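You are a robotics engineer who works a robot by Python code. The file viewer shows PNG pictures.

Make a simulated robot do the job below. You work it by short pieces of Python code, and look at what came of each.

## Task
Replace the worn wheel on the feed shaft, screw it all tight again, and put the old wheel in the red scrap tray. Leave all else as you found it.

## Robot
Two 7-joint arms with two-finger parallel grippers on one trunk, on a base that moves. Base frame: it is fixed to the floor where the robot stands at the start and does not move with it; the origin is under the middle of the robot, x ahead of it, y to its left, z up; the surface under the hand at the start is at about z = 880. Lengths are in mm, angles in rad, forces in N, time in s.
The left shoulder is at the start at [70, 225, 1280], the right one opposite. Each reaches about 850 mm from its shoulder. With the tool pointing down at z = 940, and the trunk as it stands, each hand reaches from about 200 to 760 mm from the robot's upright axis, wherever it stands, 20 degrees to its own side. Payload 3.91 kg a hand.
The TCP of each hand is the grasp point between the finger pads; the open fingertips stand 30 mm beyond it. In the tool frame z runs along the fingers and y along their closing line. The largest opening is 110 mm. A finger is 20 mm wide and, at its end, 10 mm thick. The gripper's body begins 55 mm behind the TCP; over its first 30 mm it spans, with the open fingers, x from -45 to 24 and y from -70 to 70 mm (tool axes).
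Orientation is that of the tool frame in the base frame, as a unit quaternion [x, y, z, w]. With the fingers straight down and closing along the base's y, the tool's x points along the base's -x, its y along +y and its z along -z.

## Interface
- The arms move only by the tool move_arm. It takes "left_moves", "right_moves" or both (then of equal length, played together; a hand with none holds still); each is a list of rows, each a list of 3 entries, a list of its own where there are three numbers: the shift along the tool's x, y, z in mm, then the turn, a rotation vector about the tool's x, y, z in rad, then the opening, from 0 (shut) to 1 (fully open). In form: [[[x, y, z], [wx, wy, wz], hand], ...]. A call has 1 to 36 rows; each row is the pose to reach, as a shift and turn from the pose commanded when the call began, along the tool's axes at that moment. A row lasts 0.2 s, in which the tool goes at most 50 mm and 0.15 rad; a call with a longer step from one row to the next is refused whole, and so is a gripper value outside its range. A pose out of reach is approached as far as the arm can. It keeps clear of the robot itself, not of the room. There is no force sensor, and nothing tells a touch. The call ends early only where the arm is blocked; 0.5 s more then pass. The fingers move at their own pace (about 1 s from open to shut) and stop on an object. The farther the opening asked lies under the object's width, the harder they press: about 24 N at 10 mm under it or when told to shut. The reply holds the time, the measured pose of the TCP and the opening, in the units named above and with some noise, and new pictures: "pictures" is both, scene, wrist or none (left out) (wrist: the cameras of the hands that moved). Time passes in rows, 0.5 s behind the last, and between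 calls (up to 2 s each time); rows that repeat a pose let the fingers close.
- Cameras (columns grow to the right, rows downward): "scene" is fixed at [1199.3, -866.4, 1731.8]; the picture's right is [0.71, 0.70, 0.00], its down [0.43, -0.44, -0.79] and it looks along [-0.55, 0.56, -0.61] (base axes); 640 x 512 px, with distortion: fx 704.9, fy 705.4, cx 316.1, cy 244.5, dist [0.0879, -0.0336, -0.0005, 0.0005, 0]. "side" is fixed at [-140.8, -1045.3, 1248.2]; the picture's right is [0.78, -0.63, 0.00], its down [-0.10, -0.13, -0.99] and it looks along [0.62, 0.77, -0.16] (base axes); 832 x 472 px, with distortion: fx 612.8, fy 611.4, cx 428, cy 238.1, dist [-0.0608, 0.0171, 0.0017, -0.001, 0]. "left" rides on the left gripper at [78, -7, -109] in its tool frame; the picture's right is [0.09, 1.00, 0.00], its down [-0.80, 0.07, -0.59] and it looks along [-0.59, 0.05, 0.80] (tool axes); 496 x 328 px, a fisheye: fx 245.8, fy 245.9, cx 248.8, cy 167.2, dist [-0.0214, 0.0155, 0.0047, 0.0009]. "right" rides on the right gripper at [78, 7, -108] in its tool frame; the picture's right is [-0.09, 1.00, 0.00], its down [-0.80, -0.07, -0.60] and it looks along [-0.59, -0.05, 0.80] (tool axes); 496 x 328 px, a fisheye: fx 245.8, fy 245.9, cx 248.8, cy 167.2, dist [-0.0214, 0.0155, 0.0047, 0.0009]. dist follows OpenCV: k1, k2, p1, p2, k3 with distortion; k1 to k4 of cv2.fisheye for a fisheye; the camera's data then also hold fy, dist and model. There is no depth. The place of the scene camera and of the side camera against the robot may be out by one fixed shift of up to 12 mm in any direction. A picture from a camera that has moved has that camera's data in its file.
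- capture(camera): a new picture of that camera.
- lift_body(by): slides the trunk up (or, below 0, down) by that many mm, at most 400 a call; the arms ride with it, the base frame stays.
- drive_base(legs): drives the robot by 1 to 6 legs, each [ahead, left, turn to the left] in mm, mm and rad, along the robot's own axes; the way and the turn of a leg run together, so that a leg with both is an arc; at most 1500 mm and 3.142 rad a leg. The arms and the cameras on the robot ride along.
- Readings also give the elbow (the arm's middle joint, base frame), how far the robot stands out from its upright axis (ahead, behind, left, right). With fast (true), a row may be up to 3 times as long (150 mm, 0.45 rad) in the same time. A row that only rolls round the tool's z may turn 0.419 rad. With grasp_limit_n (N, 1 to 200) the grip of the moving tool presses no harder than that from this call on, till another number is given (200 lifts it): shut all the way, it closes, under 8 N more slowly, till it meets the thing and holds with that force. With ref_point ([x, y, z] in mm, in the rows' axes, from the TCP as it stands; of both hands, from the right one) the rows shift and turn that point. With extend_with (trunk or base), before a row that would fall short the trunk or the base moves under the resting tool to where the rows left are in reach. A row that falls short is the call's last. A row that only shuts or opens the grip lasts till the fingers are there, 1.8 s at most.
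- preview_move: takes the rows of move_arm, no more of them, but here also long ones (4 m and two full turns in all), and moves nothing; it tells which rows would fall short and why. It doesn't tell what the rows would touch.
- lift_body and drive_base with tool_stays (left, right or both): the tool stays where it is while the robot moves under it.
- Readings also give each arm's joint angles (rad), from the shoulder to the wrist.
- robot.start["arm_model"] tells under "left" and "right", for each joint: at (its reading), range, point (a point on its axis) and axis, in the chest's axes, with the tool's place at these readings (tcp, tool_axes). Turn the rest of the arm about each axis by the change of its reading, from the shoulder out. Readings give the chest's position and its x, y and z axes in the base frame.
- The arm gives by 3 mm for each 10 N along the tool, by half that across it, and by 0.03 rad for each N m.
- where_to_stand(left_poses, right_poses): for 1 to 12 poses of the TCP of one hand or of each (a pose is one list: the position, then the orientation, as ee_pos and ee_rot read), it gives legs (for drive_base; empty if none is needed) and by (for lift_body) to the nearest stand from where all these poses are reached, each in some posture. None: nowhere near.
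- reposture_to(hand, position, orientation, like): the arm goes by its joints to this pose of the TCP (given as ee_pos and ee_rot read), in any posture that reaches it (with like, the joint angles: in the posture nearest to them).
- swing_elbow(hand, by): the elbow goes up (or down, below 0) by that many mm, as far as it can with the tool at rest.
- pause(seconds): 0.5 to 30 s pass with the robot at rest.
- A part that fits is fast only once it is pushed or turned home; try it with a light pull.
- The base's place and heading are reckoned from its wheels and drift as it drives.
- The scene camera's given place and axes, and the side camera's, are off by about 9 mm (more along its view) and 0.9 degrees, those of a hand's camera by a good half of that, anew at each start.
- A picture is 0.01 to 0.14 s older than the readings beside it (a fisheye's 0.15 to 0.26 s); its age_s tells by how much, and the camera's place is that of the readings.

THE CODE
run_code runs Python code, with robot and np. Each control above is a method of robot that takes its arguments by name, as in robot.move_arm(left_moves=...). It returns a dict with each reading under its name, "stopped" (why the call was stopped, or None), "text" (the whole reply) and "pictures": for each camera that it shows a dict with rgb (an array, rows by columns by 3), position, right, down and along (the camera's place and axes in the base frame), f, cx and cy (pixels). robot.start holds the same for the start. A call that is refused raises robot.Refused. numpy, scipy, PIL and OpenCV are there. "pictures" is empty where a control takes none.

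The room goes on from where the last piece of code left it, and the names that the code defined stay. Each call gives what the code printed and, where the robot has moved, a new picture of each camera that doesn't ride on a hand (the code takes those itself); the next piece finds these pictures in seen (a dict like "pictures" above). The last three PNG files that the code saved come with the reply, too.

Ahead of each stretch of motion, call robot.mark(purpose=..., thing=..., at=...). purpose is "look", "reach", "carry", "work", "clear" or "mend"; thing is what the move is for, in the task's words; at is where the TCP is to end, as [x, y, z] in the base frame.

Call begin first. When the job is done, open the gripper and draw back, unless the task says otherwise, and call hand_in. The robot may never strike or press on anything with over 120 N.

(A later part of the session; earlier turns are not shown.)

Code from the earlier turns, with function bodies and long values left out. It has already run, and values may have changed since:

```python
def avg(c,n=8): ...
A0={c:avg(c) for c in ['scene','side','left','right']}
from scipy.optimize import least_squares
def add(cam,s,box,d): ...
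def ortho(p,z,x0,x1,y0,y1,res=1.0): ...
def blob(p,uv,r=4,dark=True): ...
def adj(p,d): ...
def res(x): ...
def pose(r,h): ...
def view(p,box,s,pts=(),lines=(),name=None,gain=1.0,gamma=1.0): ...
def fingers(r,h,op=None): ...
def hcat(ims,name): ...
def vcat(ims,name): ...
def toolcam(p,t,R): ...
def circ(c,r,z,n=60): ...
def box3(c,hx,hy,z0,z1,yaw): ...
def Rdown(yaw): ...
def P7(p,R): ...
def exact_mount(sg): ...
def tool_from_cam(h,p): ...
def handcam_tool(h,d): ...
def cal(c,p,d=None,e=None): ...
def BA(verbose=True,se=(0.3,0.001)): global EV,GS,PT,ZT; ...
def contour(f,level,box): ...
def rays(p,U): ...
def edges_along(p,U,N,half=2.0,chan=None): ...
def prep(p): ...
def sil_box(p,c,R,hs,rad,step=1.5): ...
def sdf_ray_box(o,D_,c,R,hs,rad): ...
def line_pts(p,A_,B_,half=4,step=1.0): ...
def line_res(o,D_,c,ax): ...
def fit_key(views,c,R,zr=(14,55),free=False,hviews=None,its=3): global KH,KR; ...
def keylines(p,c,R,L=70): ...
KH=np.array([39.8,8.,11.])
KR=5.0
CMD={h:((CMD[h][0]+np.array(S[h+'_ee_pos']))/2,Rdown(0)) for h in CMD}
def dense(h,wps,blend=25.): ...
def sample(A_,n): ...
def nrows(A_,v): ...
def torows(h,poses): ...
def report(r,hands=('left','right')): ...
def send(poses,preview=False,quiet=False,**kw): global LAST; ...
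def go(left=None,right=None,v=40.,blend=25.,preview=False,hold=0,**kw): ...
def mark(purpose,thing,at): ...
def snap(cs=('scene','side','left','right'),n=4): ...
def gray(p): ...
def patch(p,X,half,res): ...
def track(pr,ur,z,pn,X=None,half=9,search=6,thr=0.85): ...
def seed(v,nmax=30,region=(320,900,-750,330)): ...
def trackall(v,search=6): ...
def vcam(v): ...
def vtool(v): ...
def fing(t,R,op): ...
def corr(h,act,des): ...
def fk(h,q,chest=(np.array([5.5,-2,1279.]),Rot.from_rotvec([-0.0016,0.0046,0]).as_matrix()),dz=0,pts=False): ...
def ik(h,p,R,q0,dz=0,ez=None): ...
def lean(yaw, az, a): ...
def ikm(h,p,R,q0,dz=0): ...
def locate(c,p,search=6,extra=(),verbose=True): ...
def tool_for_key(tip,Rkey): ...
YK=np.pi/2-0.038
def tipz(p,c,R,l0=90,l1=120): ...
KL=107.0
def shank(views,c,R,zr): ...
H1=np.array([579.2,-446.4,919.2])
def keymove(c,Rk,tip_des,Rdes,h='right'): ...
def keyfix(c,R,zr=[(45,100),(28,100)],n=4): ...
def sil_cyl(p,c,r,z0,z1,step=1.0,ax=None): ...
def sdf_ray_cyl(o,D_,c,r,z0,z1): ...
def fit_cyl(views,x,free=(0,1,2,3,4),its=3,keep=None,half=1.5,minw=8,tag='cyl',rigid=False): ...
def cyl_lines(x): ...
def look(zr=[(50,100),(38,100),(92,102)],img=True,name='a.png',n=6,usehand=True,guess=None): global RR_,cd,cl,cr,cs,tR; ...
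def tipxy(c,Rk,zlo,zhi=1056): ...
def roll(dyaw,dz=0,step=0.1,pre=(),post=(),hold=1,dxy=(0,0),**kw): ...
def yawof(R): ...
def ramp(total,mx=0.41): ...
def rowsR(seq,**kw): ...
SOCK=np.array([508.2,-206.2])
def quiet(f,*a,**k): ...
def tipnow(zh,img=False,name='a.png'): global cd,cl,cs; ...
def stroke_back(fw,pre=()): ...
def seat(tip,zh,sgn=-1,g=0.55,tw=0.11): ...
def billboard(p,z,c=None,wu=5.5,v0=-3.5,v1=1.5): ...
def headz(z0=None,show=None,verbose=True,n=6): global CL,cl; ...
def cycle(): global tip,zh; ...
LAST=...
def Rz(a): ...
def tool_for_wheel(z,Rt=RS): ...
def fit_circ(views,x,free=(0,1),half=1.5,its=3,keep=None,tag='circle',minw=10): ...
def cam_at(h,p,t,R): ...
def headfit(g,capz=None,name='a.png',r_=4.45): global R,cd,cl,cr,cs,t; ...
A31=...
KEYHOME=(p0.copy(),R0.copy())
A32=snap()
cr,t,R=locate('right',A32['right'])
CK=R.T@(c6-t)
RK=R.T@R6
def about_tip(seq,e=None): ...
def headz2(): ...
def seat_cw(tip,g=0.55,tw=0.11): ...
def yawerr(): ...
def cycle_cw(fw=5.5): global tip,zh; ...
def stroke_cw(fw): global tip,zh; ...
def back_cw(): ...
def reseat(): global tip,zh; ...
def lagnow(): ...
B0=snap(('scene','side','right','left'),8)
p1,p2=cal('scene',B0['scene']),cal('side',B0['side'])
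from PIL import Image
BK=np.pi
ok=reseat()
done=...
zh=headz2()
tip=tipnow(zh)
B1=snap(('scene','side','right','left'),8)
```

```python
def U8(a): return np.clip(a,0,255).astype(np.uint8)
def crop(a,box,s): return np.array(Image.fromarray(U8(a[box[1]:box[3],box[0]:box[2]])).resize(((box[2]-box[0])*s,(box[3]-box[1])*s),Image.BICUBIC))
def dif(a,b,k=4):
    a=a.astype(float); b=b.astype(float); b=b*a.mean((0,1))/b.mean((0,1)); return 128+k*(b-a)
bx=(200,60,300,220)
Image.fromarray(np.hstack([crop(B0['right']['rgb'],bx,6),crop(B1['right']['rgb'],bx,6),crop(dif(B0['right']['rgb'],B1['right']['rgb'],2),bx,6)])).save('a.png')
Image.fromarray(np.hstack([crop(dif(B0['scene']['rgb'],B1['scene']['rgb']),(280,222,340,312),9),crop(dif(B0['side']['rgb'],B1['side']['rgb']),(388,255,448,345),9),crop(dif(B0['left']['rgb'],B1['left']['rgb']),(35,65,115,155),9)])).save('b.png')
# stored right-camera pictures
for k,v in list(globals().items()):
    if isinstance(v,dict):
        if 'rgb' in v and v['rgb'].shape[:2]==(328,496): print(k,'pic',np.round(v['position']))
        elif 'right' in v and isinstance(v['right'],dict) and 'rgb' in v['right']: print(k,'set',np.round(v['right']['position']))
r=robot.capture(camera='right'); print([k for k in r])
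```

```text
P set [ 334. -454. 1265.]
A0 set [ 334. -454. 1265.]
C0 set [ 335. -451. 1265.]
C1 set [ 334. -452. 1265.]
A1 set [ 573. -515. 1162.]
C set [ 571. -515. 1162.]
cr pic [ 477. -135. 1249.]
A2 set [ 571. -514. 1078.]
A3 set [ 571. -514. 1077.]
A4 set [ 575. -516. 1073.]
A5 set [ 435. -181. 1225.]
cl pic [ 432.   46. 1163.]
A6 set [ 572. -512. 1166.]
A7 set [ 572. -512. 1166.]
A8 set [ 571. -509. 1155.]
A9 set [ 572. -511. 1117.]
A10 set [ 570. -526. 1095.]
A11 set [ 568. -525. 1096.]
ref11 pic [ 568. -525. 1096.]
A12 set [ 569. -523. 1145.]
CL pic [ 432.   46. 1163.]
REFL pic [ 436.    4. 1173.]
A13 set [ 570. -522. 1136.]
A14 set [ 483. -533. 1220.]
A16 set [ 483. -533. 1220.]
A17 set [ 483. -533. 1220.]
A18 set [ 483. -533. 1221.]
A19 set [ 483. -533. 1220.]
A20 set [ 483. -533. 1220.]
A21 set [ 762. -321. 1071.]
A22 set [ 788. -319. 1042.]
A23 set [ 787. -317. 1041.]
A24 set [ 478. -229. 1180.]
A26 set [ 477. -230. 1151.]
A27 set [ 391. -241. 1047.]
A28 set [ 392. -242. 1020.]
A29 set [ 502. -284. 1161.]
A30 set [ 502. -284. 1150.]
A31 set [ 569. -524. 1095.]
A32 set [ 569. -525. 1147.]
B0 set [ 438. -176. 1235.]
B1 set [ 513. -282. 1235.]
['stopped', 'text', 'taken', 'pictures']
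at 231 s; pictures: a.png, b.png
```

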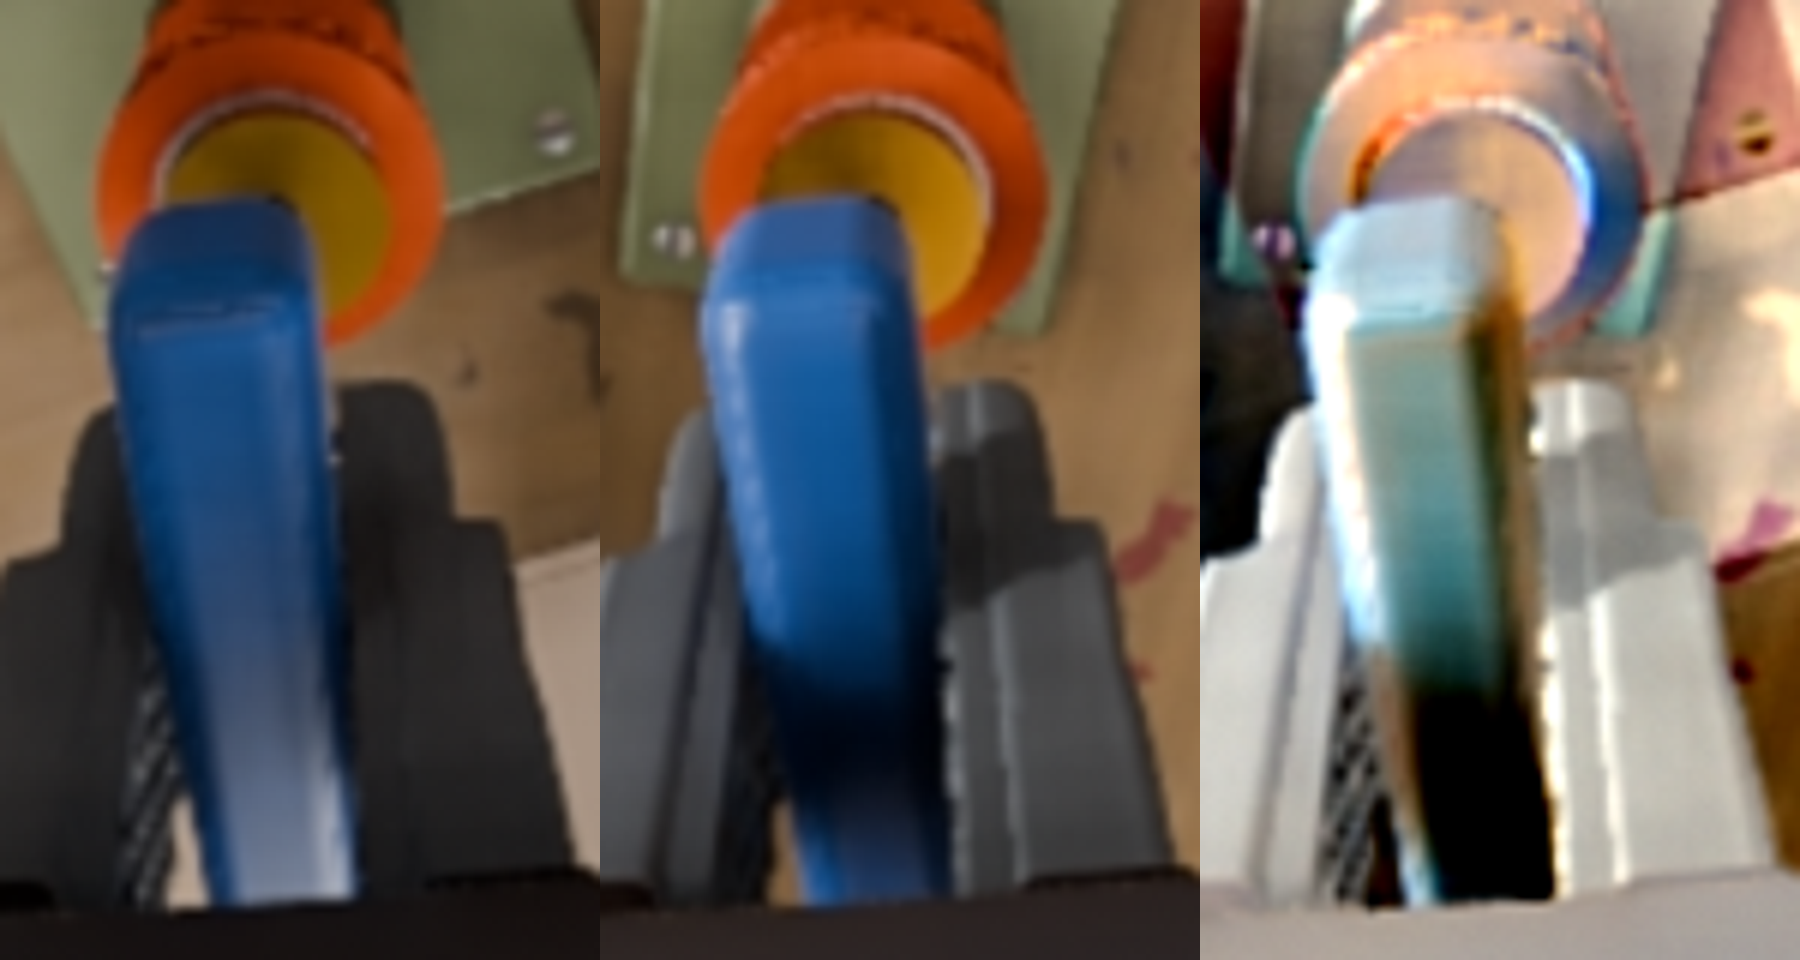

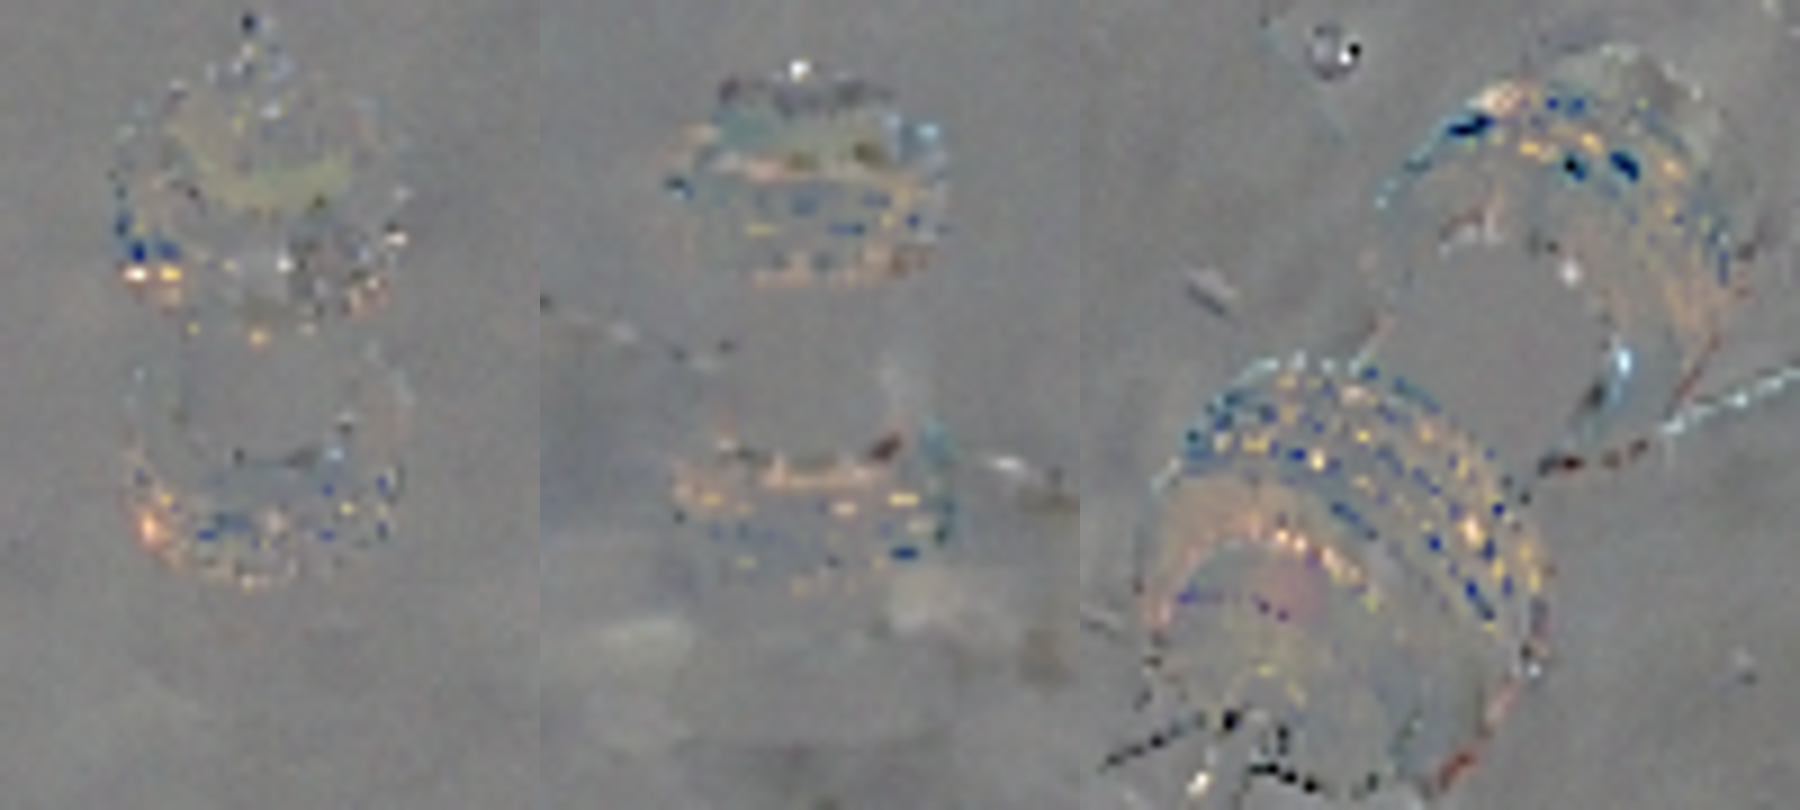

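```python
def hedges(rgb,rows=(100,105,110,115,120)):
    a=rgb.astype(float); b=(a[...,2]-a[...,0])/(a.sum(2)+30)
    out=[]
    for y in rows:
        l=b[y-1:y+2,205:270].mean(0); mx=np.median(l[22:40]); 
        L=np.median(l[3:9]); Rr=np.median(l[53:58])
        i=np.argmax(l>(mx+L)/2); xl=i-1+((mx+L)/2-l[i-1])/(l[i]-l[i-1])
        j=len(l)-1-np.argmax(l[::-1]>(mx+Rr)/2); xr=j+(l[j]-(mx+Rr)/2)/(l[j]-l[j+1]) if j<len(l)-1 else np.nan
        out.append((xl+205,xr+205))
    return np.array(out)
for n,p in (('A31',A31['right']),('A32',A32['right']),('cr',cr),('B0',B0['right']),('B1',B1['right'])):
    e=hedges(p['rgb']); print(n,e[:,0].round(1),e[:,1].round(1),'mid %.2f'%e[1:].mean())
Image.fromarray(np.hstack([crop(p['rgb'],bx,5) for p in (A32['right'],cr,B0['right'],B1['right'])])).save('a.png')
```

```text
A31 [220.7 219.  217.4 216.4 216.9] [248.6 249.5 250.5 251.3 251.7] mid 234.09
A32 [220.2 219.5 217.9 217.3 218.1] [249.1 249.6 251.3 252.  252.2] mid 234.74
cr [221.6 220.2 218.4 218.  218.8] [252.2 252.8 252.1 252.9 252.5] mid 235.72
B0 [222.3 220.2 218.  217.9 218.6] [251.4 252.  253.1 252.7 252.7] mid 235.64
B1 [221.4 218.9 216.4 216.4 217.5] [250.3 250.9 252.3 252.3 252.2] mid 234.61
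at 231 s; pictures: a.png
```

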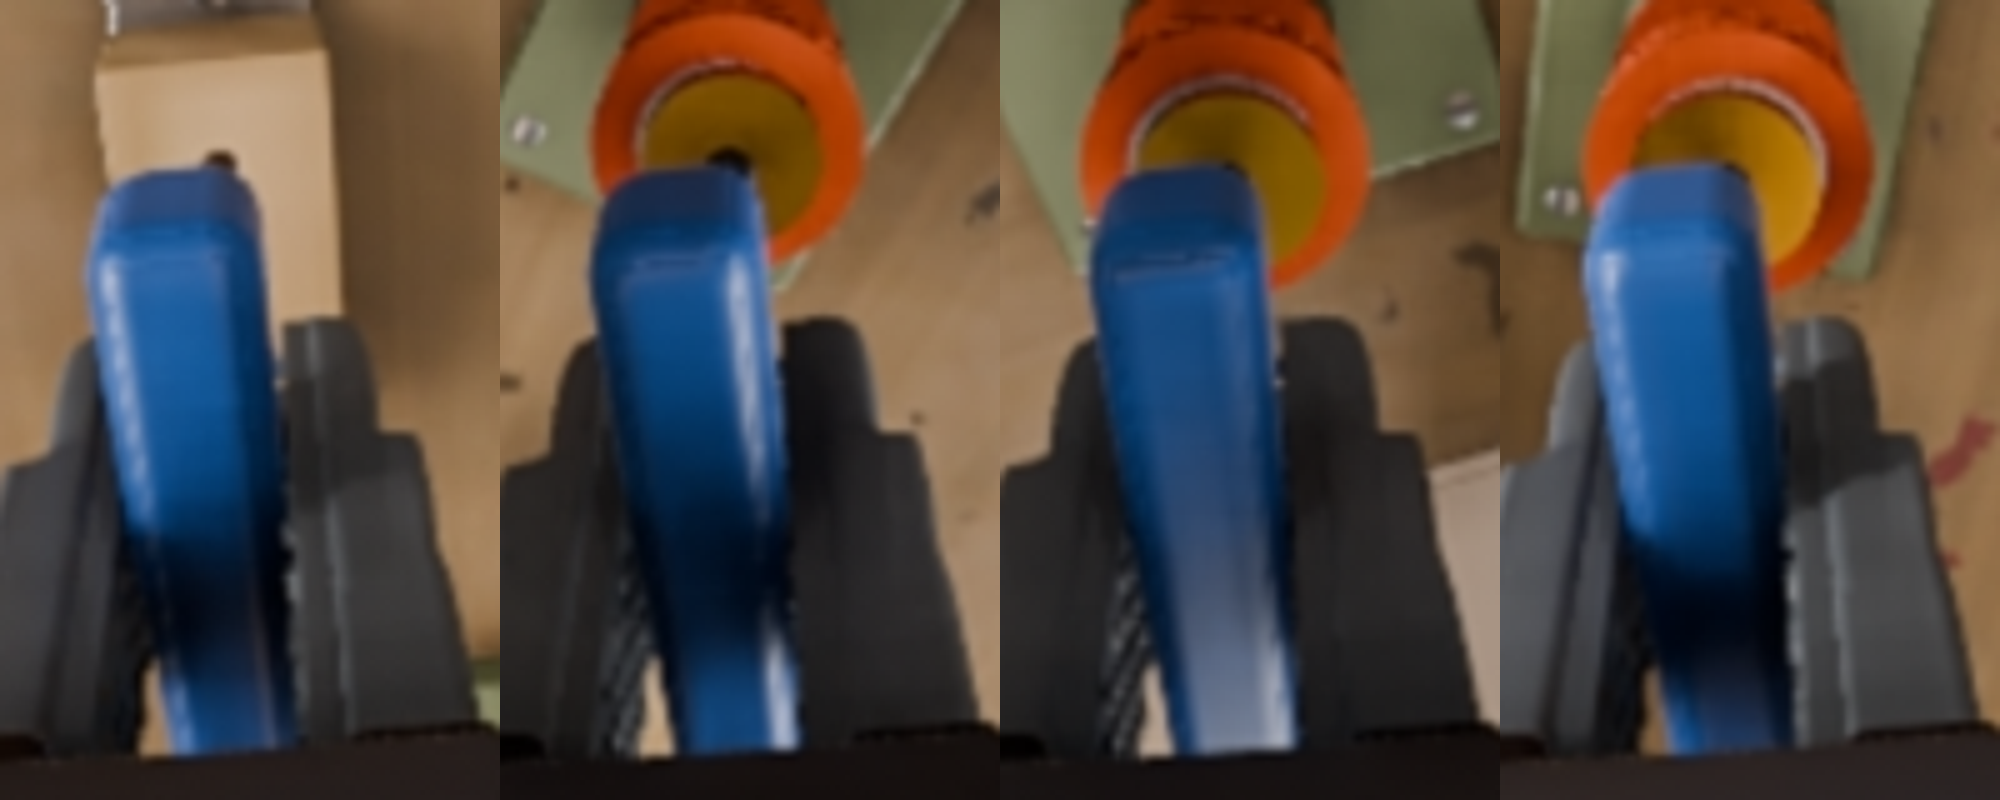

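```python
def twist():
    e=hedges(avg('right',4)['rgb']); return 234.9-e[1:].mean(), 217.6-e[2:,0].mean()
for a in (0.3,0.3,0.3):
    rowsR([(0,0,0,-a*f) for f in (0.55,1.0)],quiet=True); done+=a
    tw=twist()
    print('turned %.2f lag %.4f open %.1f yaw %.3f j7 %.3f'%(done,lagnow(),LAST['right_opening'],yawof(CMD['right'][1]),LAST['right_joint angles'][6]),'twist px',np.round(tw,2),LAST['stopped'])
    if LAST['stopped'] or lagnow()>0.016 or LAST['right_opening']>15.9 or tw[0]>2.5: break
zh=headz2(); tip=tipnow(zh)
B2=snap(('scene','side','right','left'),8)
Image.fromarray(np.hstack([crop(p['rgb'],bx,5) for p in (A32['right'],B1['right'],B2['right'])])).save('a.png')
```

```text
turned 1.65 lag 0.0108 open 15.5 yaw 1.426 j7 1.096 twist px [0.51 1.17] None
turned 1.95 lag 0.0105 open 15.5 yaw 1.126 j7 1.401 twist px [0.42 1.09] None
turned 2.25 lag 0.0105 open 15.5 yaw 0.826 j7 1.705 twist px [0.42 1.02] None
  head z 1024.80 (match 0.95)
  tip off socket [-0.43 -0.14] z 1021.98 depth 2.82 key yaw-cmd 0.011 cmd [ 508.2  -206.22 1125.  ] read-cmd [-0.4   0.82  1.  ] open 15.5
at 233 s; pictures: scene, side, a.png
```

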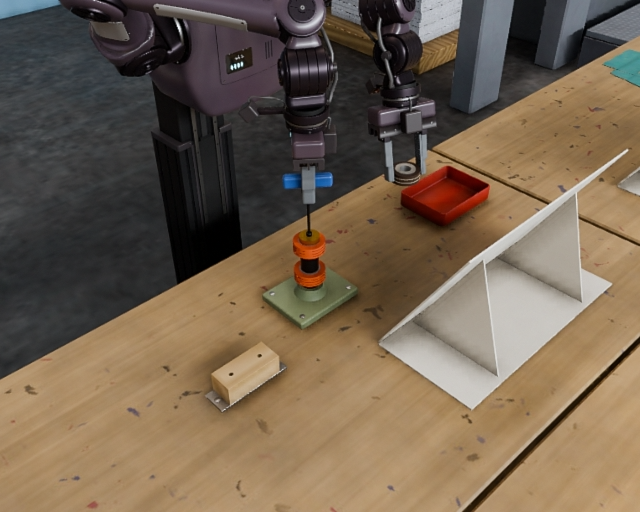

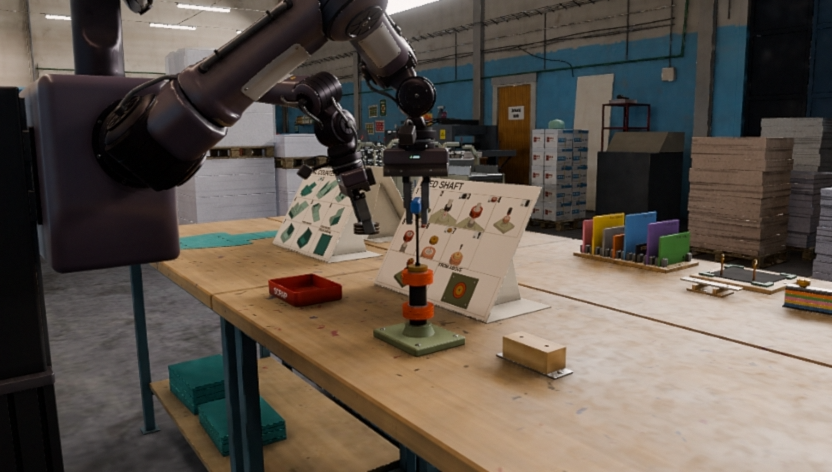

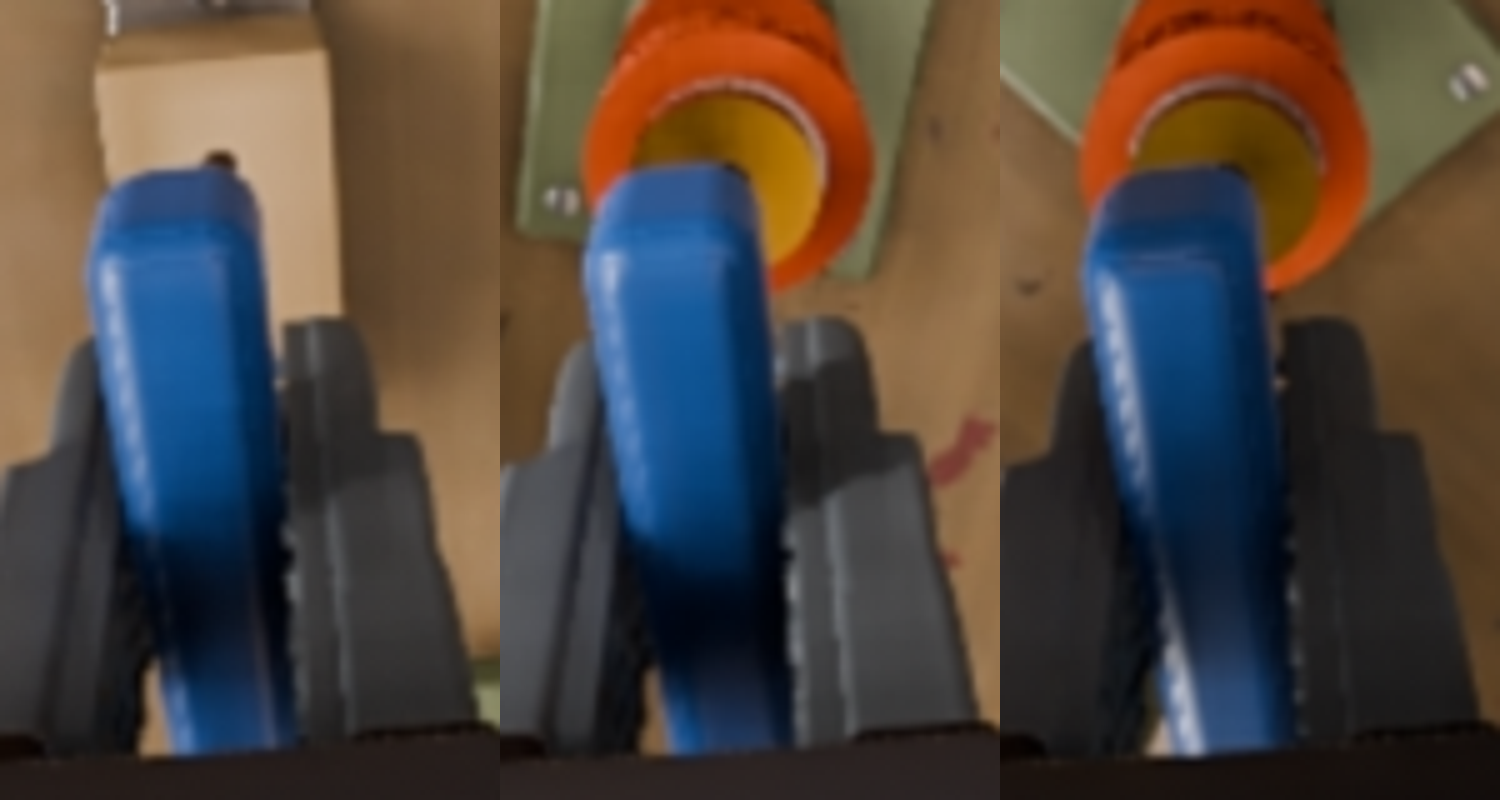

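```python
print(KH,KR)
sets=[(n,globals()[n]) for n in ['P','A0','A1','A5','A14','A24','A26','A28','A29','A30','A31','A32','B0','B1','B2'] if 'scene' in globals()[n] and 'side' in globals()[n]]
import scipy.ndimage as ndi
def hp(a,box):
    a=a[box[1]:box[3],box[0]:box[2]].astype(float).mean(2); a=a/a.mean(); return (a-ndi.gaussian_filter(a,1.5)).ravel()
for cam,box in (('scene',(296,274,325,286)),('side',(404,307,433,318)),('scene',(296,246,325,257)),('side',(404,272,432,284))):
    V=[hp(s[cam]['rgb'],box) for n,s in sets]; M=np.corrcoef(V)
    print(cam,box); print('     '+' '.join('%4s'%n for n,_ in sets))
    for (n,_),row in zip(sets,M): print('%4s '%n+' '.join('%4d'%(100*x) for x in row))
sel=[s for n,s in sets if n in ('A0','A1','A31','A32','B0','B1','B2')]
Image.fromarray(np.vstack([np.hstack([crop(255*(s['scene']['rgb']/255.)**0.7,(291,224,329,294),7) for s in sel]),np.hstack([crop(255*(s['side']['rgb']/255.)**0.7,(399,256,437,326),7) for s in sel])])).save('a.png')
```

```text
[39.45  7.75 10.8 ] 4.935632908082981
scene (296, 274, 325, 286)
        P   A0   A1   A5  A14  A24  A26  A28  A29  A30  A31  A32   B0   B1   B2
   P  100   99   98   92   93   87   88   88   90   88   90   90   90   90   90
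  A0   99  100   98   92   93   88   89   89   90   88   91   90   90   90   90
  A1   98   98  100   92   94   89   89   90   91   88   91   91   91   90   91
  A5   92   92   92  100   91   90   93   90   92   85   90   90   89   89   88
 A14   93   93   94   91   99   92   91   93   94   87   94   93   89   90   89
 A24   87   88   89   90   92  100   94   95   96   84   95   95   88   88   86
 A26   88   89   89   93   91   94  100   94   96   83   93   94   87   87   87
 A28   88   89   90   90   93   95   94  100   98   85   96   96   88   89   87
 A29   90   90   91   92   94   96   96   98   99   87   97   97   89   90   88
 A30   88   88   88   85   87   84   83   85   87  100   87   85   94   93   92
 A31   90   91   91   90   94   95   93   96   97   87   99   99   88   89   87
 A32   90   90   91   90   93   95   94   96   97   85   99  100   88   88   86
  B0   90   90   91   89   89   88   87   88   89   94   88   88  100   96   95
  B1   90   90   90   89   90   88   87   89   90   93   89   88   96  100   96
  B2   90   90   91   88   89   86   87   87   88   92   87   86   95   96  100
side (404, 307, 433, 318)
        P   A0   A1   A5  A14  A24  A26  A28  A29  A30  A31  A32   B0   B1   B2
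   P  100   98   80   72   67   66   73   77   75   70   70   72   59   52   40
  A0   98  100   81   72   68   67   73   78   76   71   71   72   60   53   41
  A1   80   81  100   81   75   71   80   81   79   75   81   75   62   45   35
  A5   72   72   81   99   81   85   82   86   87   73   80   84   62   54   43
 A14   67   68   75   81  100   87   77   90   91   74   71   83   66   52   44
 A24   66   67   71   85   87  100   83   87   89   80   80   86   62   52   40
 A26   73   73   80   82   77   83  100   87   85   80   91   85   66   57   39
 A28   77   78   81   86   90   87   87  100   92   78   81   90   73   64   49
 A29   75   76   79   87   91   89   85   92  100   79   78   87   68   59   45
 A30   70   71   75   73   74   80   80   78   79  100   82   78   71   54   42
 A31   70   71   81   80   71   80   91   81   78   82  100   85   63   56   37
 A32   72   72   75   84   83   86   85   90   87   78   85  100   70   61   45
  B0   59   60   62   62   66   62   66   73   68   71   63   70   99   65   63
  B1   52   53   45   54   52   52   57   64   59   54   56   61   65   99   69
  B2   40   41   35   43   44   40   39   49   45   42   37   45   63   69  100
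scene (296, 246, 325, 257)
        P   A0   A1   A5  A14  A24  A26  A28  A29  A30  A31  A32   B0   B1   B2
   P   99   99   99   97   97    6   11    7   11   16   15   14   15   10    7
  A0   99  100   99   97   97    6   11    7   11   16   15   15   15   10    7
  A1   99   99  100   97   97    6   11    7   11   15   14   14   15    9    6
  A5   97   97   97  100   96    7   11    4   10   15   13   13   13    9    5
 A14   97   97   97   96  100    6   10    4   10   14   12   12   13    7    4
 A24    6    6    6    7    6  100   -2   -1   -4    2   -5   -5   -4   -2   -3
 A26   11   11   11   11   10   -2   99   56   51   38   52   52   49   48   47
 A28    7    7    7    4    4   -1   56  100   72   50   80   81   72   67   67
 A29   11   11   11   10   10   -4   51   72  100   73   92   92   88   84   85
 A30   16   16   15   15   14    2   38   50   73  100   73   73   78   78   76
 A31   15   15   14   13   12   -5   52   80   92   73  100   99   91   88   86
 A32   14   15   14   13   12   -5   52   81   92   73   99   99   91   88   86
  B0   15   15   15   13   13   -4   49   72   88   78   91   91   99   91   91
  B1   10   10    9    9    7   -2   48   67   84   78   88   88   91  100   95
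  B2    7    7    6    5    4   -3   47   67   85   76   86   86   91   95  100
side (404, 272, 432, 284)
        P   A0   A1   A5  A14  A24  A26  A28  A29  A30  A31  A32   B0   B1   B2
   P   99   99   99   89   95    0   34   37   31   25   32   34   29   25   29
  A0   99  100   99   89   95    0   34   37   31   25   32   33   29   24   29
  A1   99   99  100   90   95    0   33   36   31   23   30   31   28   23   27
  A5   89   89   90  100   90    2   32   35   35   31   31   32   31   25   24
 A14   95   95   95   90  100    2   34   36   29   28   35   37   32   28   32
 A24    0    0    0    2    2   99    4    2   -3    4    4    3    5    0   -2
 A26   34   34   33   32   34    4  100   88   32   31   53   52   46   47   42
 A28   37   37   36   35   36    2   88   99   34   32   65   65   56   56   52
 A29   31   31   31   35   29   -3   32   34  100   15   14   22   17    0    1
 A30   25   25   23   31   28    4   31   32   15  100   63   63   63   62   58
 A31   32   32   30   31   35    4   53   65   14   63  100   98   88   86   88
 A32   34   33   31   32   37    3   52   65   22   63   98  100   87   84   87
  B0   29   29   28   31   32    5   46   56   17   63   88   87  100   89   85
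  B1   25   24   23   25   28    0   47   56    0   62   86   84   89  100   92
  B2   29   29   27   24   32   -2   42   52    1   58   88   87   85   92  100
at 233 s; pictures: a.png
```

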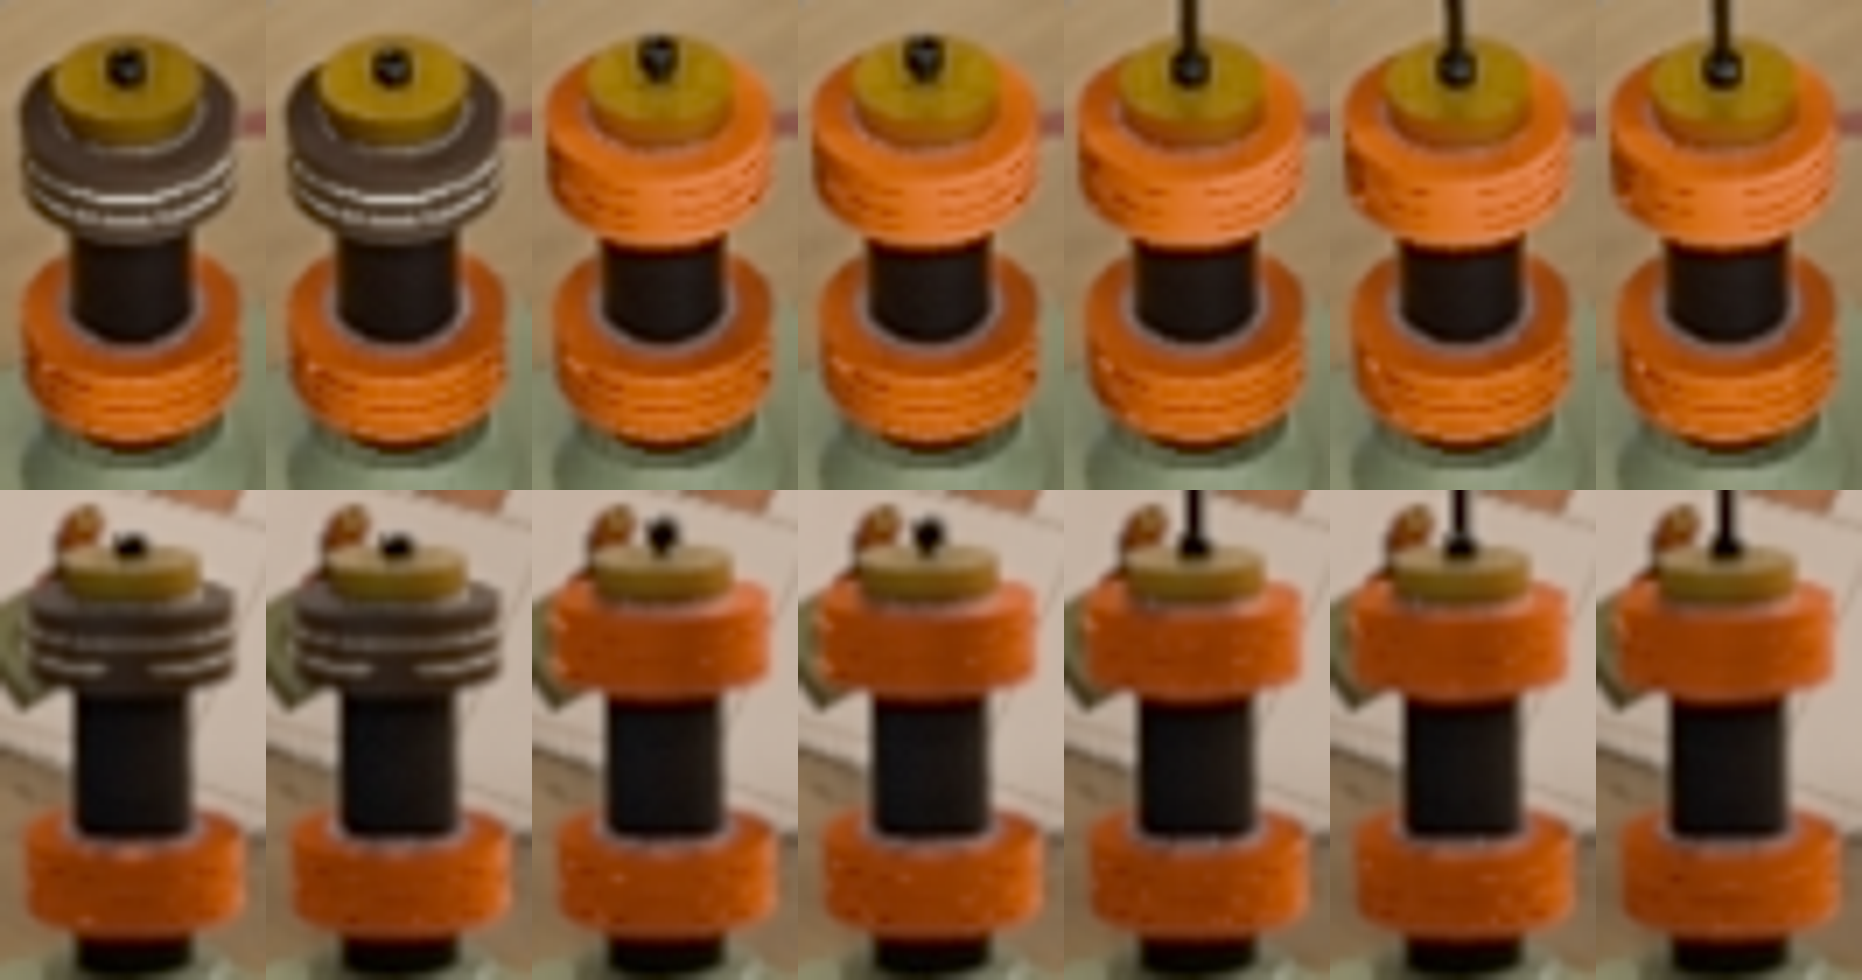

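```python
def lk(a,b,box,fixx=False):
    """shift (dx,dy) px of b against a in box, with per-channel gain and offset"""
    a=ndi.gaussian_filter(a.astype(float),(0.6,0.6,0)); b=ndi.gaussian_filter(b.astype(float),(0.6,0.6,0))
    ys,xs=np.mgrid[box[1]:box[3],box[0]:box[2]]
    A_=a[box[1]:box[3],box[0]:box[2]].reshape(-1,3)
    def res(x):
        Bm=np.stack([ndi.map_coordinates(b[...,c],[ys.ravel()+x[1],xs.ravel()+x[0]],order=3) for c in range(3)],1)
        r=[]
        for c in range(3):
            X=np.c_[Bm[:,c],np.ones(len(Bm))]; r.append(X@np.linalg.lstsq(X,A_[:,c],rcond=None)[0]-A_[:,c])
        return np.concatenate(r)
    return least_squares(res,[0.01,0.01],loss='soft_l1',f_scale=3,diff_step=None,x_scale=0.1,jac='3-point').x
def sub(s,cam): return s[cam]['rgb']
regs={'side':{'cap top L':(409,262,415,268),'cap top R':(421,262,427,268),'head':(414,263,422,268),'upper wheel bottom':(410,282,426,289),'lower wheel top':(403,300,410,307),'lower wheel bottom':(411,316,426,322),'housing':(402,330,434,340)},
      'scene':{'cap rear':(299,227,305,235),'head':(305,232,314,239),'upper wheel bottom':(300,255,320,262),'lower wheel bottom':(298,282,322,290),'housing':(294,294,326,304)}}
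for cam,rg in regs.items():
    print(cam,'mm/px ~',round(np.linalg.norm(np.array([508,-206,1000])-B0[cam]['position'])/B0[cam]['f'],2))
    for n,box in rg.items():
        o=4; f=lambda s: s[cam]['rgb'][box[1]-8:box[3]+8,box[0]-8:box[2]+8]
        bb=(8,8,8+box[2]-box[0],8+box[3]-box[1])
        print('  %-20s'%n,'  '.join('%s %s'%(k,np.round(lk(f(B0),f(s),bb),2)) for k,s in (('A0',A0),('A32',A32),('B1',B1),('B2',B2))))
print('left')
for n,box in {'head':(48,137,64,152),'cap edge':(42,126,52,150),'upper wheel':(38,102,90,125),'lower wheel':(64,72,110,95),'plate':(105,20,160,95)}.items():
    f=lambda s: s['left']['rgb'][box[1]-8:box[3]+8,box[0]-8:box[2]+8]; bb=(8,8,8+box[2]-box[0],8+box[3]-box[1])
    print('  %-20s'%n,'  '.join('%s %s'%(k,np.round(lk(f(B0),f(s),bb),2)) for k,s in (('B1',B1),('B2',B2))))
Image.fromarray(np.hstack([crop(255*(s['left']['rgb']/255.)**0.6,(36,65,116,165),8) for s in (B0,B1,B2)])).save('a.png')
```

```text
side mm/px ~ 1.78
  cap top L            A0 [-0.1  -0.12]  A32 [ 0.05 -0.19]  B1 [-0.05  0.06]  B2 [-0.13  0.1 ]
  cap top R            A0 [0.04 0.01]  A32 [ 0.09 -0.11]  B1 [0.05 0.02]  B2 [-0.03  0.09]
  head                 A0 [0.08 0.06]  A32 [ 0.14 -1.12]  B1 [0.02 0.13]  B2 [-0.01  0.16]
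  upper wheel bottom   A0 [-0.18 -1.77]  A32 [-0.04 -0.24]  B1 [-0.01  0.11]  B2 [0.01 0.16]
  lower wheel top      A0 [ 0.01 -0.06]  A32 [ 0.06 -0.13]  B1 [0.03 0.07]  B2 [-0.05  0.03]
  lower wheel bottom   A0 [ 0.01 -0.07]  A32 [-0.   -0.04]  B1 [-0.09  0.08]  B2 [0.05 0.1 ]
  housing              A0 [0.29 0.06]  A32 [-0.1  0.1]  B1 [-0.06  0.05]  B2 [-0.06  0.05]
scene mm/px ~ 1.71
  cap rear             A0 [ 0.79 -0.42]  A32 [-0.49  0.05]  B1 [0.06 0.02]  B2 [0.07 0.02]
  head                 A0 [ 0.08 -0.09]  A32 [-0.   -1.18]  B1 [0.02 0.04]  B2 [0.03 0.15]
  upper wheel bottom   A0 [-0.21 -2.16]  A32 [-0.03 -0.04]  B1 [-0.02  0.04]  B2 [-0.02  0.06]
  lower wheel bottom   A0 [ 0.06 -0.03]  A32 [-0.01 -0.03]  B1 [-0.08  0.03]  B2 [-0.08  0.06]
  housing              A0 [ 0.21 -0.01]  A32 [ 0.14 -0.05]  B1 [0. 0.]  B2 [0.01 0.02]
left
  head                 B1 [-0.04  0.2 ]  B2 [ 0.01 -0.13]
  cap edge             B1 [-0.03  0.15]  B2 [-0.01 -0.1 ]
  upper wheel          B1 [-0.01  0.13]  B2 [ 0.07 -0.19]
  lower wheel          B1 [-0.    0.07]  B2 [ 0.   -0.12]
  plate                B1 [0.05 0.08]  B2 [ 0.03 -0.04]
at 233 s; pictures: a.png
```

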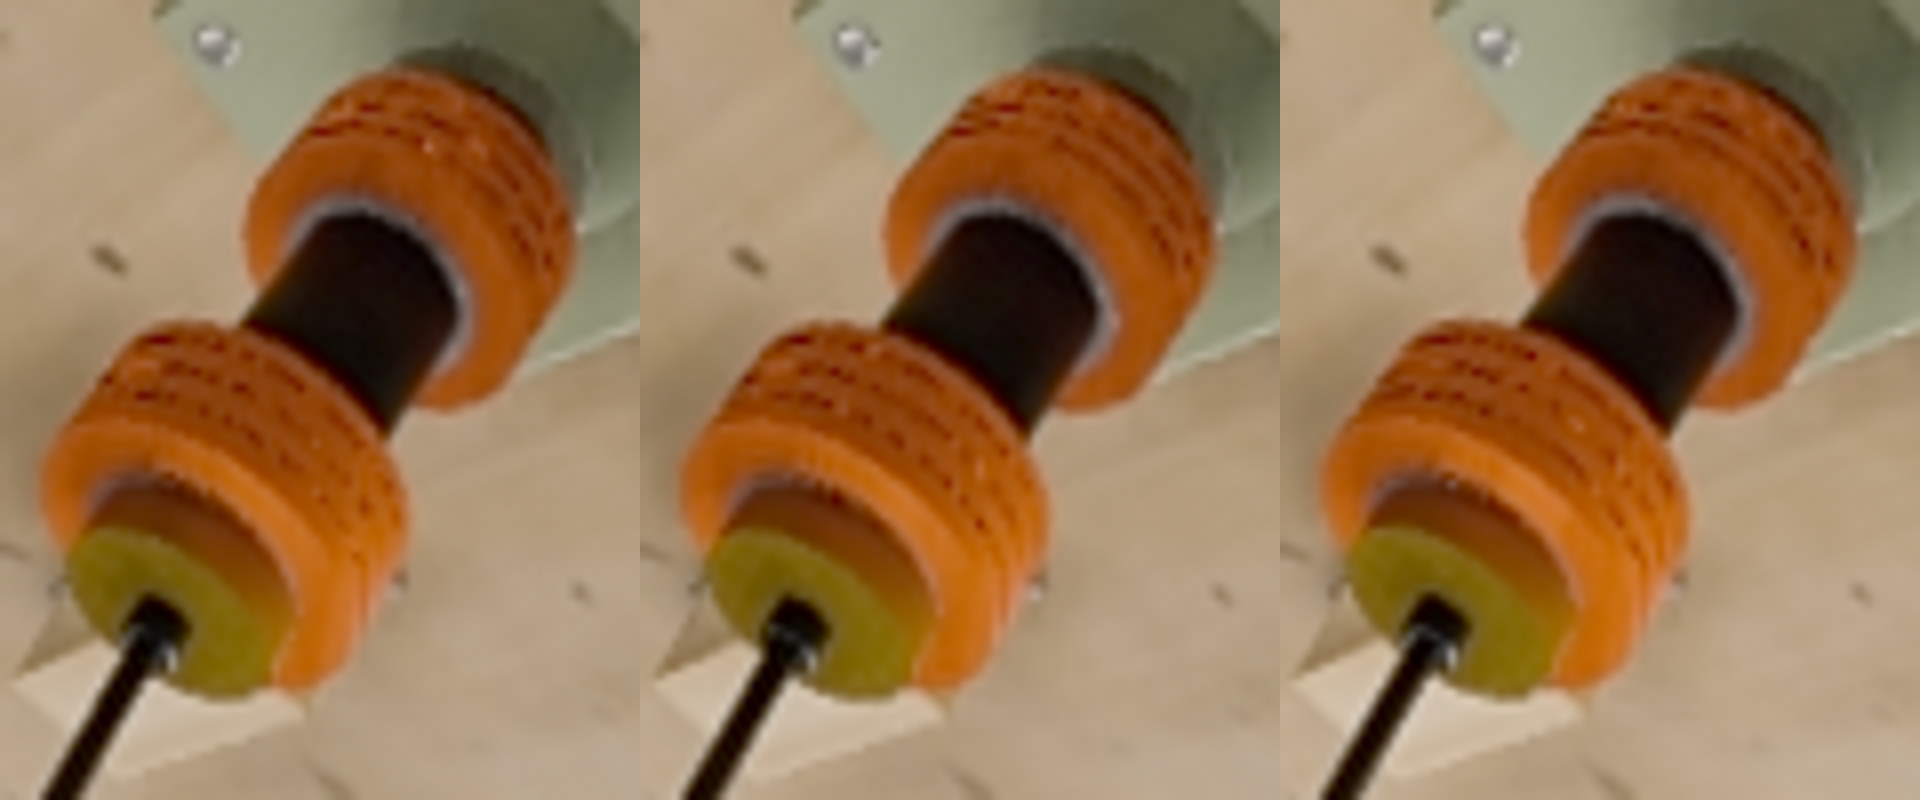

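```python
for a in (0.3,0.3,0.3,0.24):
    rowsR([(0,0,0,-a*f) for f in (0.55,1.0)],quiet=True); done+=a
    tw=twist()
    print('turned %.2f lag %.4f open %.1f yaw %.3f j7 %.3f'%(done,lagnow(),LAST['right_opening'],yawof(CMD['right'][1]),LAST['right_joint angles'][6]),'twist px',np.round(tw,2),LAST['stopped'])
    if LAST['stopped'] or lagnow()>0.02 or LAST['right_opening']>15.9 or tw[1]>2.6: break
zh=headz2(); tip=tipnow(zh)
B3=snap(('scene','side','right','left'),8)
def shifts(S):
    for cam,rg in regs.items():
        print(cam)
        for n,box in rg.items():
            f=lambda s: s[cam]['rgb'][box[1]-8:box[3]+8,box[0]-8:box[2]+8]; bb=(8,8,8+box[2]-box[0],8+box[3]-box[1])
            print('  %-20s'%n,'  '.join('%.2f'%lk(f(B0),f(s),bb)[1] for s in S))
shifts([B1,B2,B3])
Image.fromarray(np.hstack([crop(p['rgb'],bx,5) for p in (A32['right'],B2['right'],B3['right'])])).save('a.png')
```

```text
turned 2.55 lag 0.0129 open 15.5 yaw 0.526 j7 1.981 twist px [0.4  0.93] None
turned 2.85 lag 0.0232 open 16.4 yaw 0.226 j7 2.276 twist px [1.05 1.45] None
  head z 1024.70 (match 0.95)
  tip off socket [-0.5  -0.14] z 1021.97 depth 2.73 key yaw-cmd 0.091 cmd [ 508.2  -206.22 1125.  ] read-cmd [ 1.1  -0.48  1.5 ] open 16.4
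side
  cap top L            0.06  0.10  0.11
  cap top R            0.02  0.09  0.16
  head                 0.13  0.16  0.27
  upper wheel bottom   0.11  0.16  0.15
  lower wheel top      0.07  0.03  0.21
  lower wheel bottom   0.08  0.10  0.12
  housing              0.05  0.05  0.01
scene
  cap rear             0.02  0.02  0.23
  head                 0.04  0.15  0.15
  upper wheel bottom   0.04  0.06  0.09
  lower wheel bottom   0.03  0.06  0.03
  housing              0.00  0.02  -0.00
at 234 s; pictures: scene, side, a.png
```

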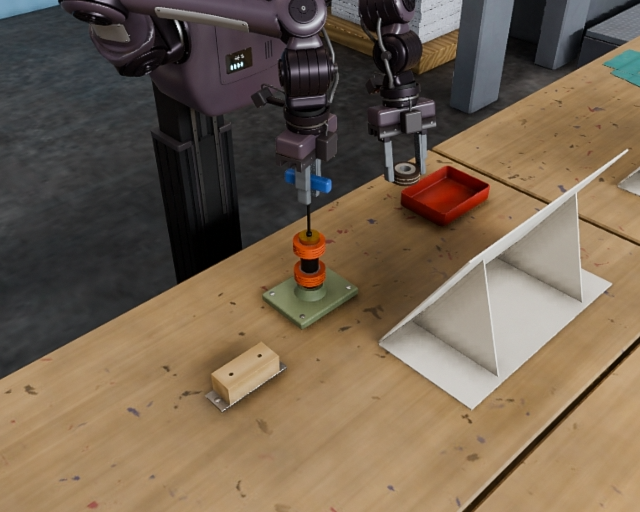

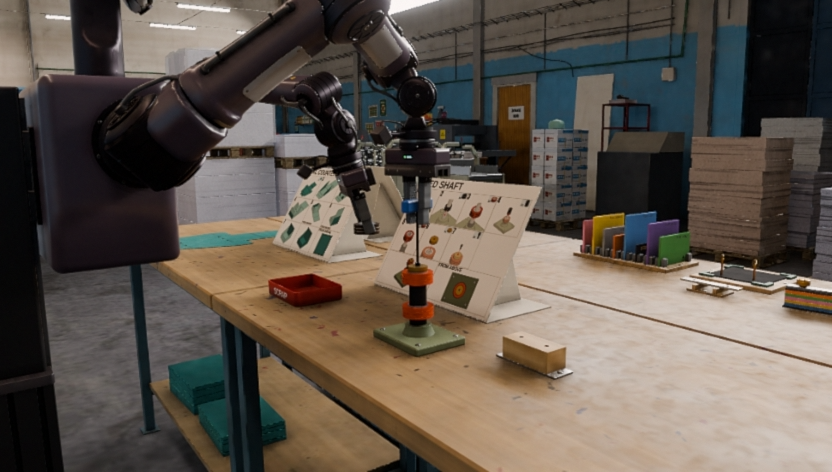

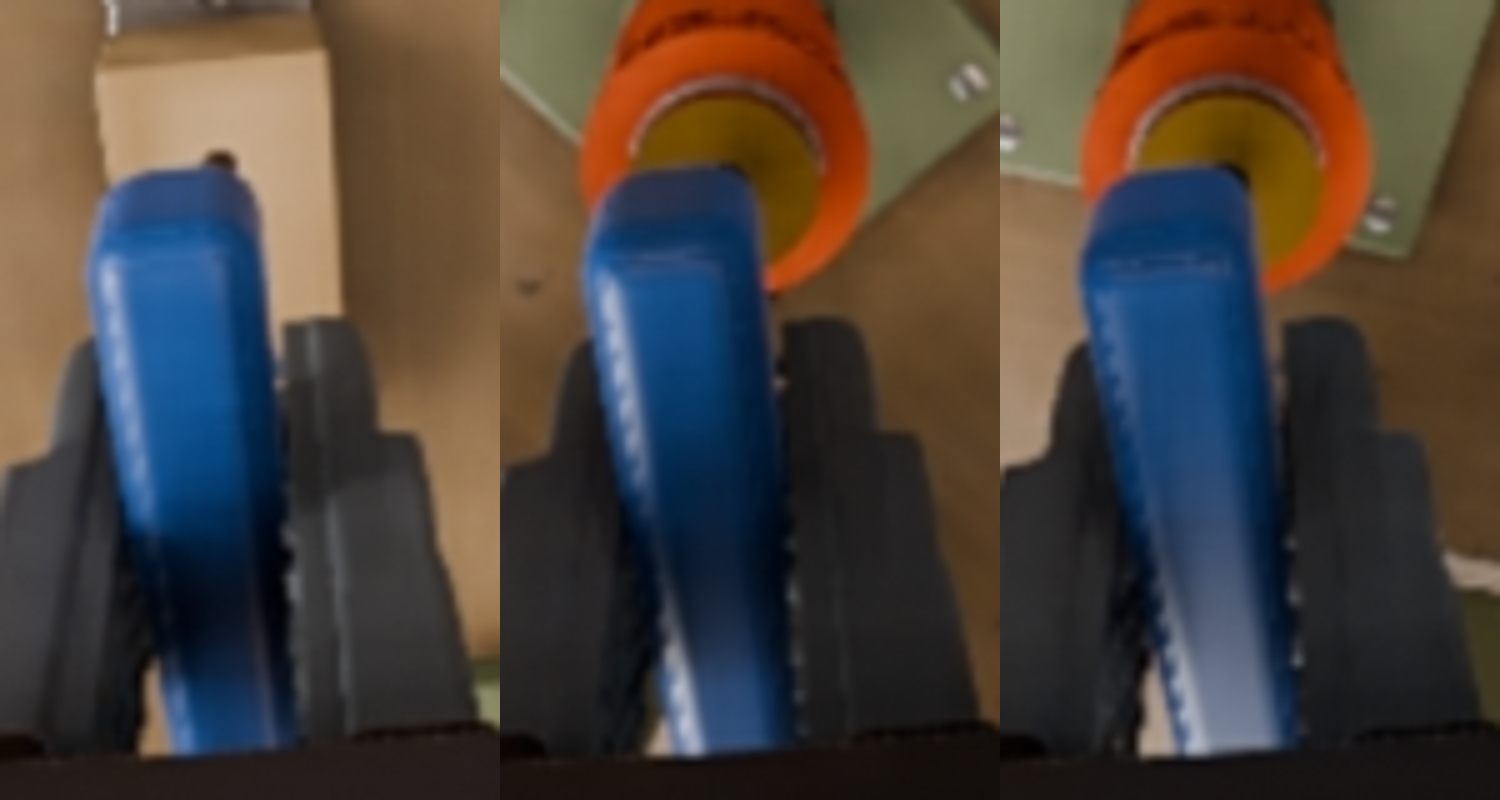

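```python
print(CK,RK.round(3),KL,KEYHOME,YK,H1)
p0,R0=CMD['right']; y0=yawof(R0)
RH=Rdown(YK); tipT=CK+RK[:,2]*KL
hov=np.array(H1)+[0,0,7]-RH@tipT; print('hover',hov,'tipT',tipT)
pre=[(p0+[0,0,0.0],Rdown(y0+0.13),0.),(p0+[0,0,3],Rdown(y0+0.17),0.),(p0+[0,0,10],Rdown(y0+0.17),0.)]
save=CMD['right']
CMD['right']=(pre[-1][0],pre[-1][1])
way=[(p0+[0,0,24],Rdown(y0+0.22),0.),(np.array([530,-280,1148.]),Rdown(y0+0.6),0.),(np.array([hov[0],hov[1],1075.]),RH,0.),(hov,RH,0.)]
D_=dense('right',way,25.); n=nrows(D_,36.); ps=sample(D_,n)
CMD['right']=save
ps=pre+ps+[ps[-1]]*1
for p,R,o in ps: print(p.round(1),round(yawof(R),2),'tip z %.0f'%(p[2]-104.4),'dist axis %.0f'%np.linalg.norm(p[:2]-SOCK))
send({'right':ps},preview=True);
```

```text
[ 0.44 -0.46 -2.43] [[ 1.   -0.01  0.01]
 [ 0.01  1.    0.  ]
 [-0.01 -0.    1.  ]] 107.0 (array([ 579. , -446.7,  986.8]), array([[-0.04, -1.  , -0.  ],
       [-1.  ,  0.04,  0.  ],
       [-0.  ,  0.  , -1.  ]])) 1.5327963267948965 [ 579.2 -446.4  919.2]
hover [ 578.83 -445.15 1030.76] tipT [  1.23  -0.42 104.56]
[ 508.2 -206.2 1125. ] 0.36 tip z 1021 dist axis 0
[ 508.2 -206.2 1128. ] 0.4 tip z 1024 dist axis 0
[ 508.2 -206.2 1135. ] 0.4 tip z 1031 dist axis 0
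[ 508.5 -207.2 1140.2] 0.42 tip z 1036 dist axis 1
[ 510.7 -214.8 1148.4] 0.49 tip z 1044 dist axis 9
[ 516.7 -235.1 1148.6] 0.59 tip z 1044 dist axis 30
[ 523.2 -256.9 1148.3] 0.71 tip z 1044 dist axis 53
[ 529.7 -279.  1146.9] 0.82 tip z 1043 dist axis 76
[ 537.2 -304.3 1137.3] 0.93 tip z 1033 dist axis 102
[ 544.9 -330.2 1125.8] 1.04 tip z 1021 dist axis 129
[ 552.5 -356.2 1114.3] 1.15 tip z 1010 dist axis 156
[ 560.2 -382.1 1102.9] 1.26 tip z 998 dist axis 183
[ 567.9 -408.1 1091.4] 1.37 tip z 987 dist axis 211
[ 575.5 -433.8 1079.7] 1.48 tip z 975 dist axis 237
[ 578.8 -445.1 1057.5] 1.53 tip z 953 dist axis 249
[ 578.8 -445.2 1037.5] 1.53 tip z 933 dist axis 249
[ 578.8 -445.2 1030.8] 1.53 tip z 926 dist axis 249
[ 578.8 -445.2 1030.8] 1.53 tip z 926 dist axis 249
every row is in reach
at 234 s; pictures: scene, side
```

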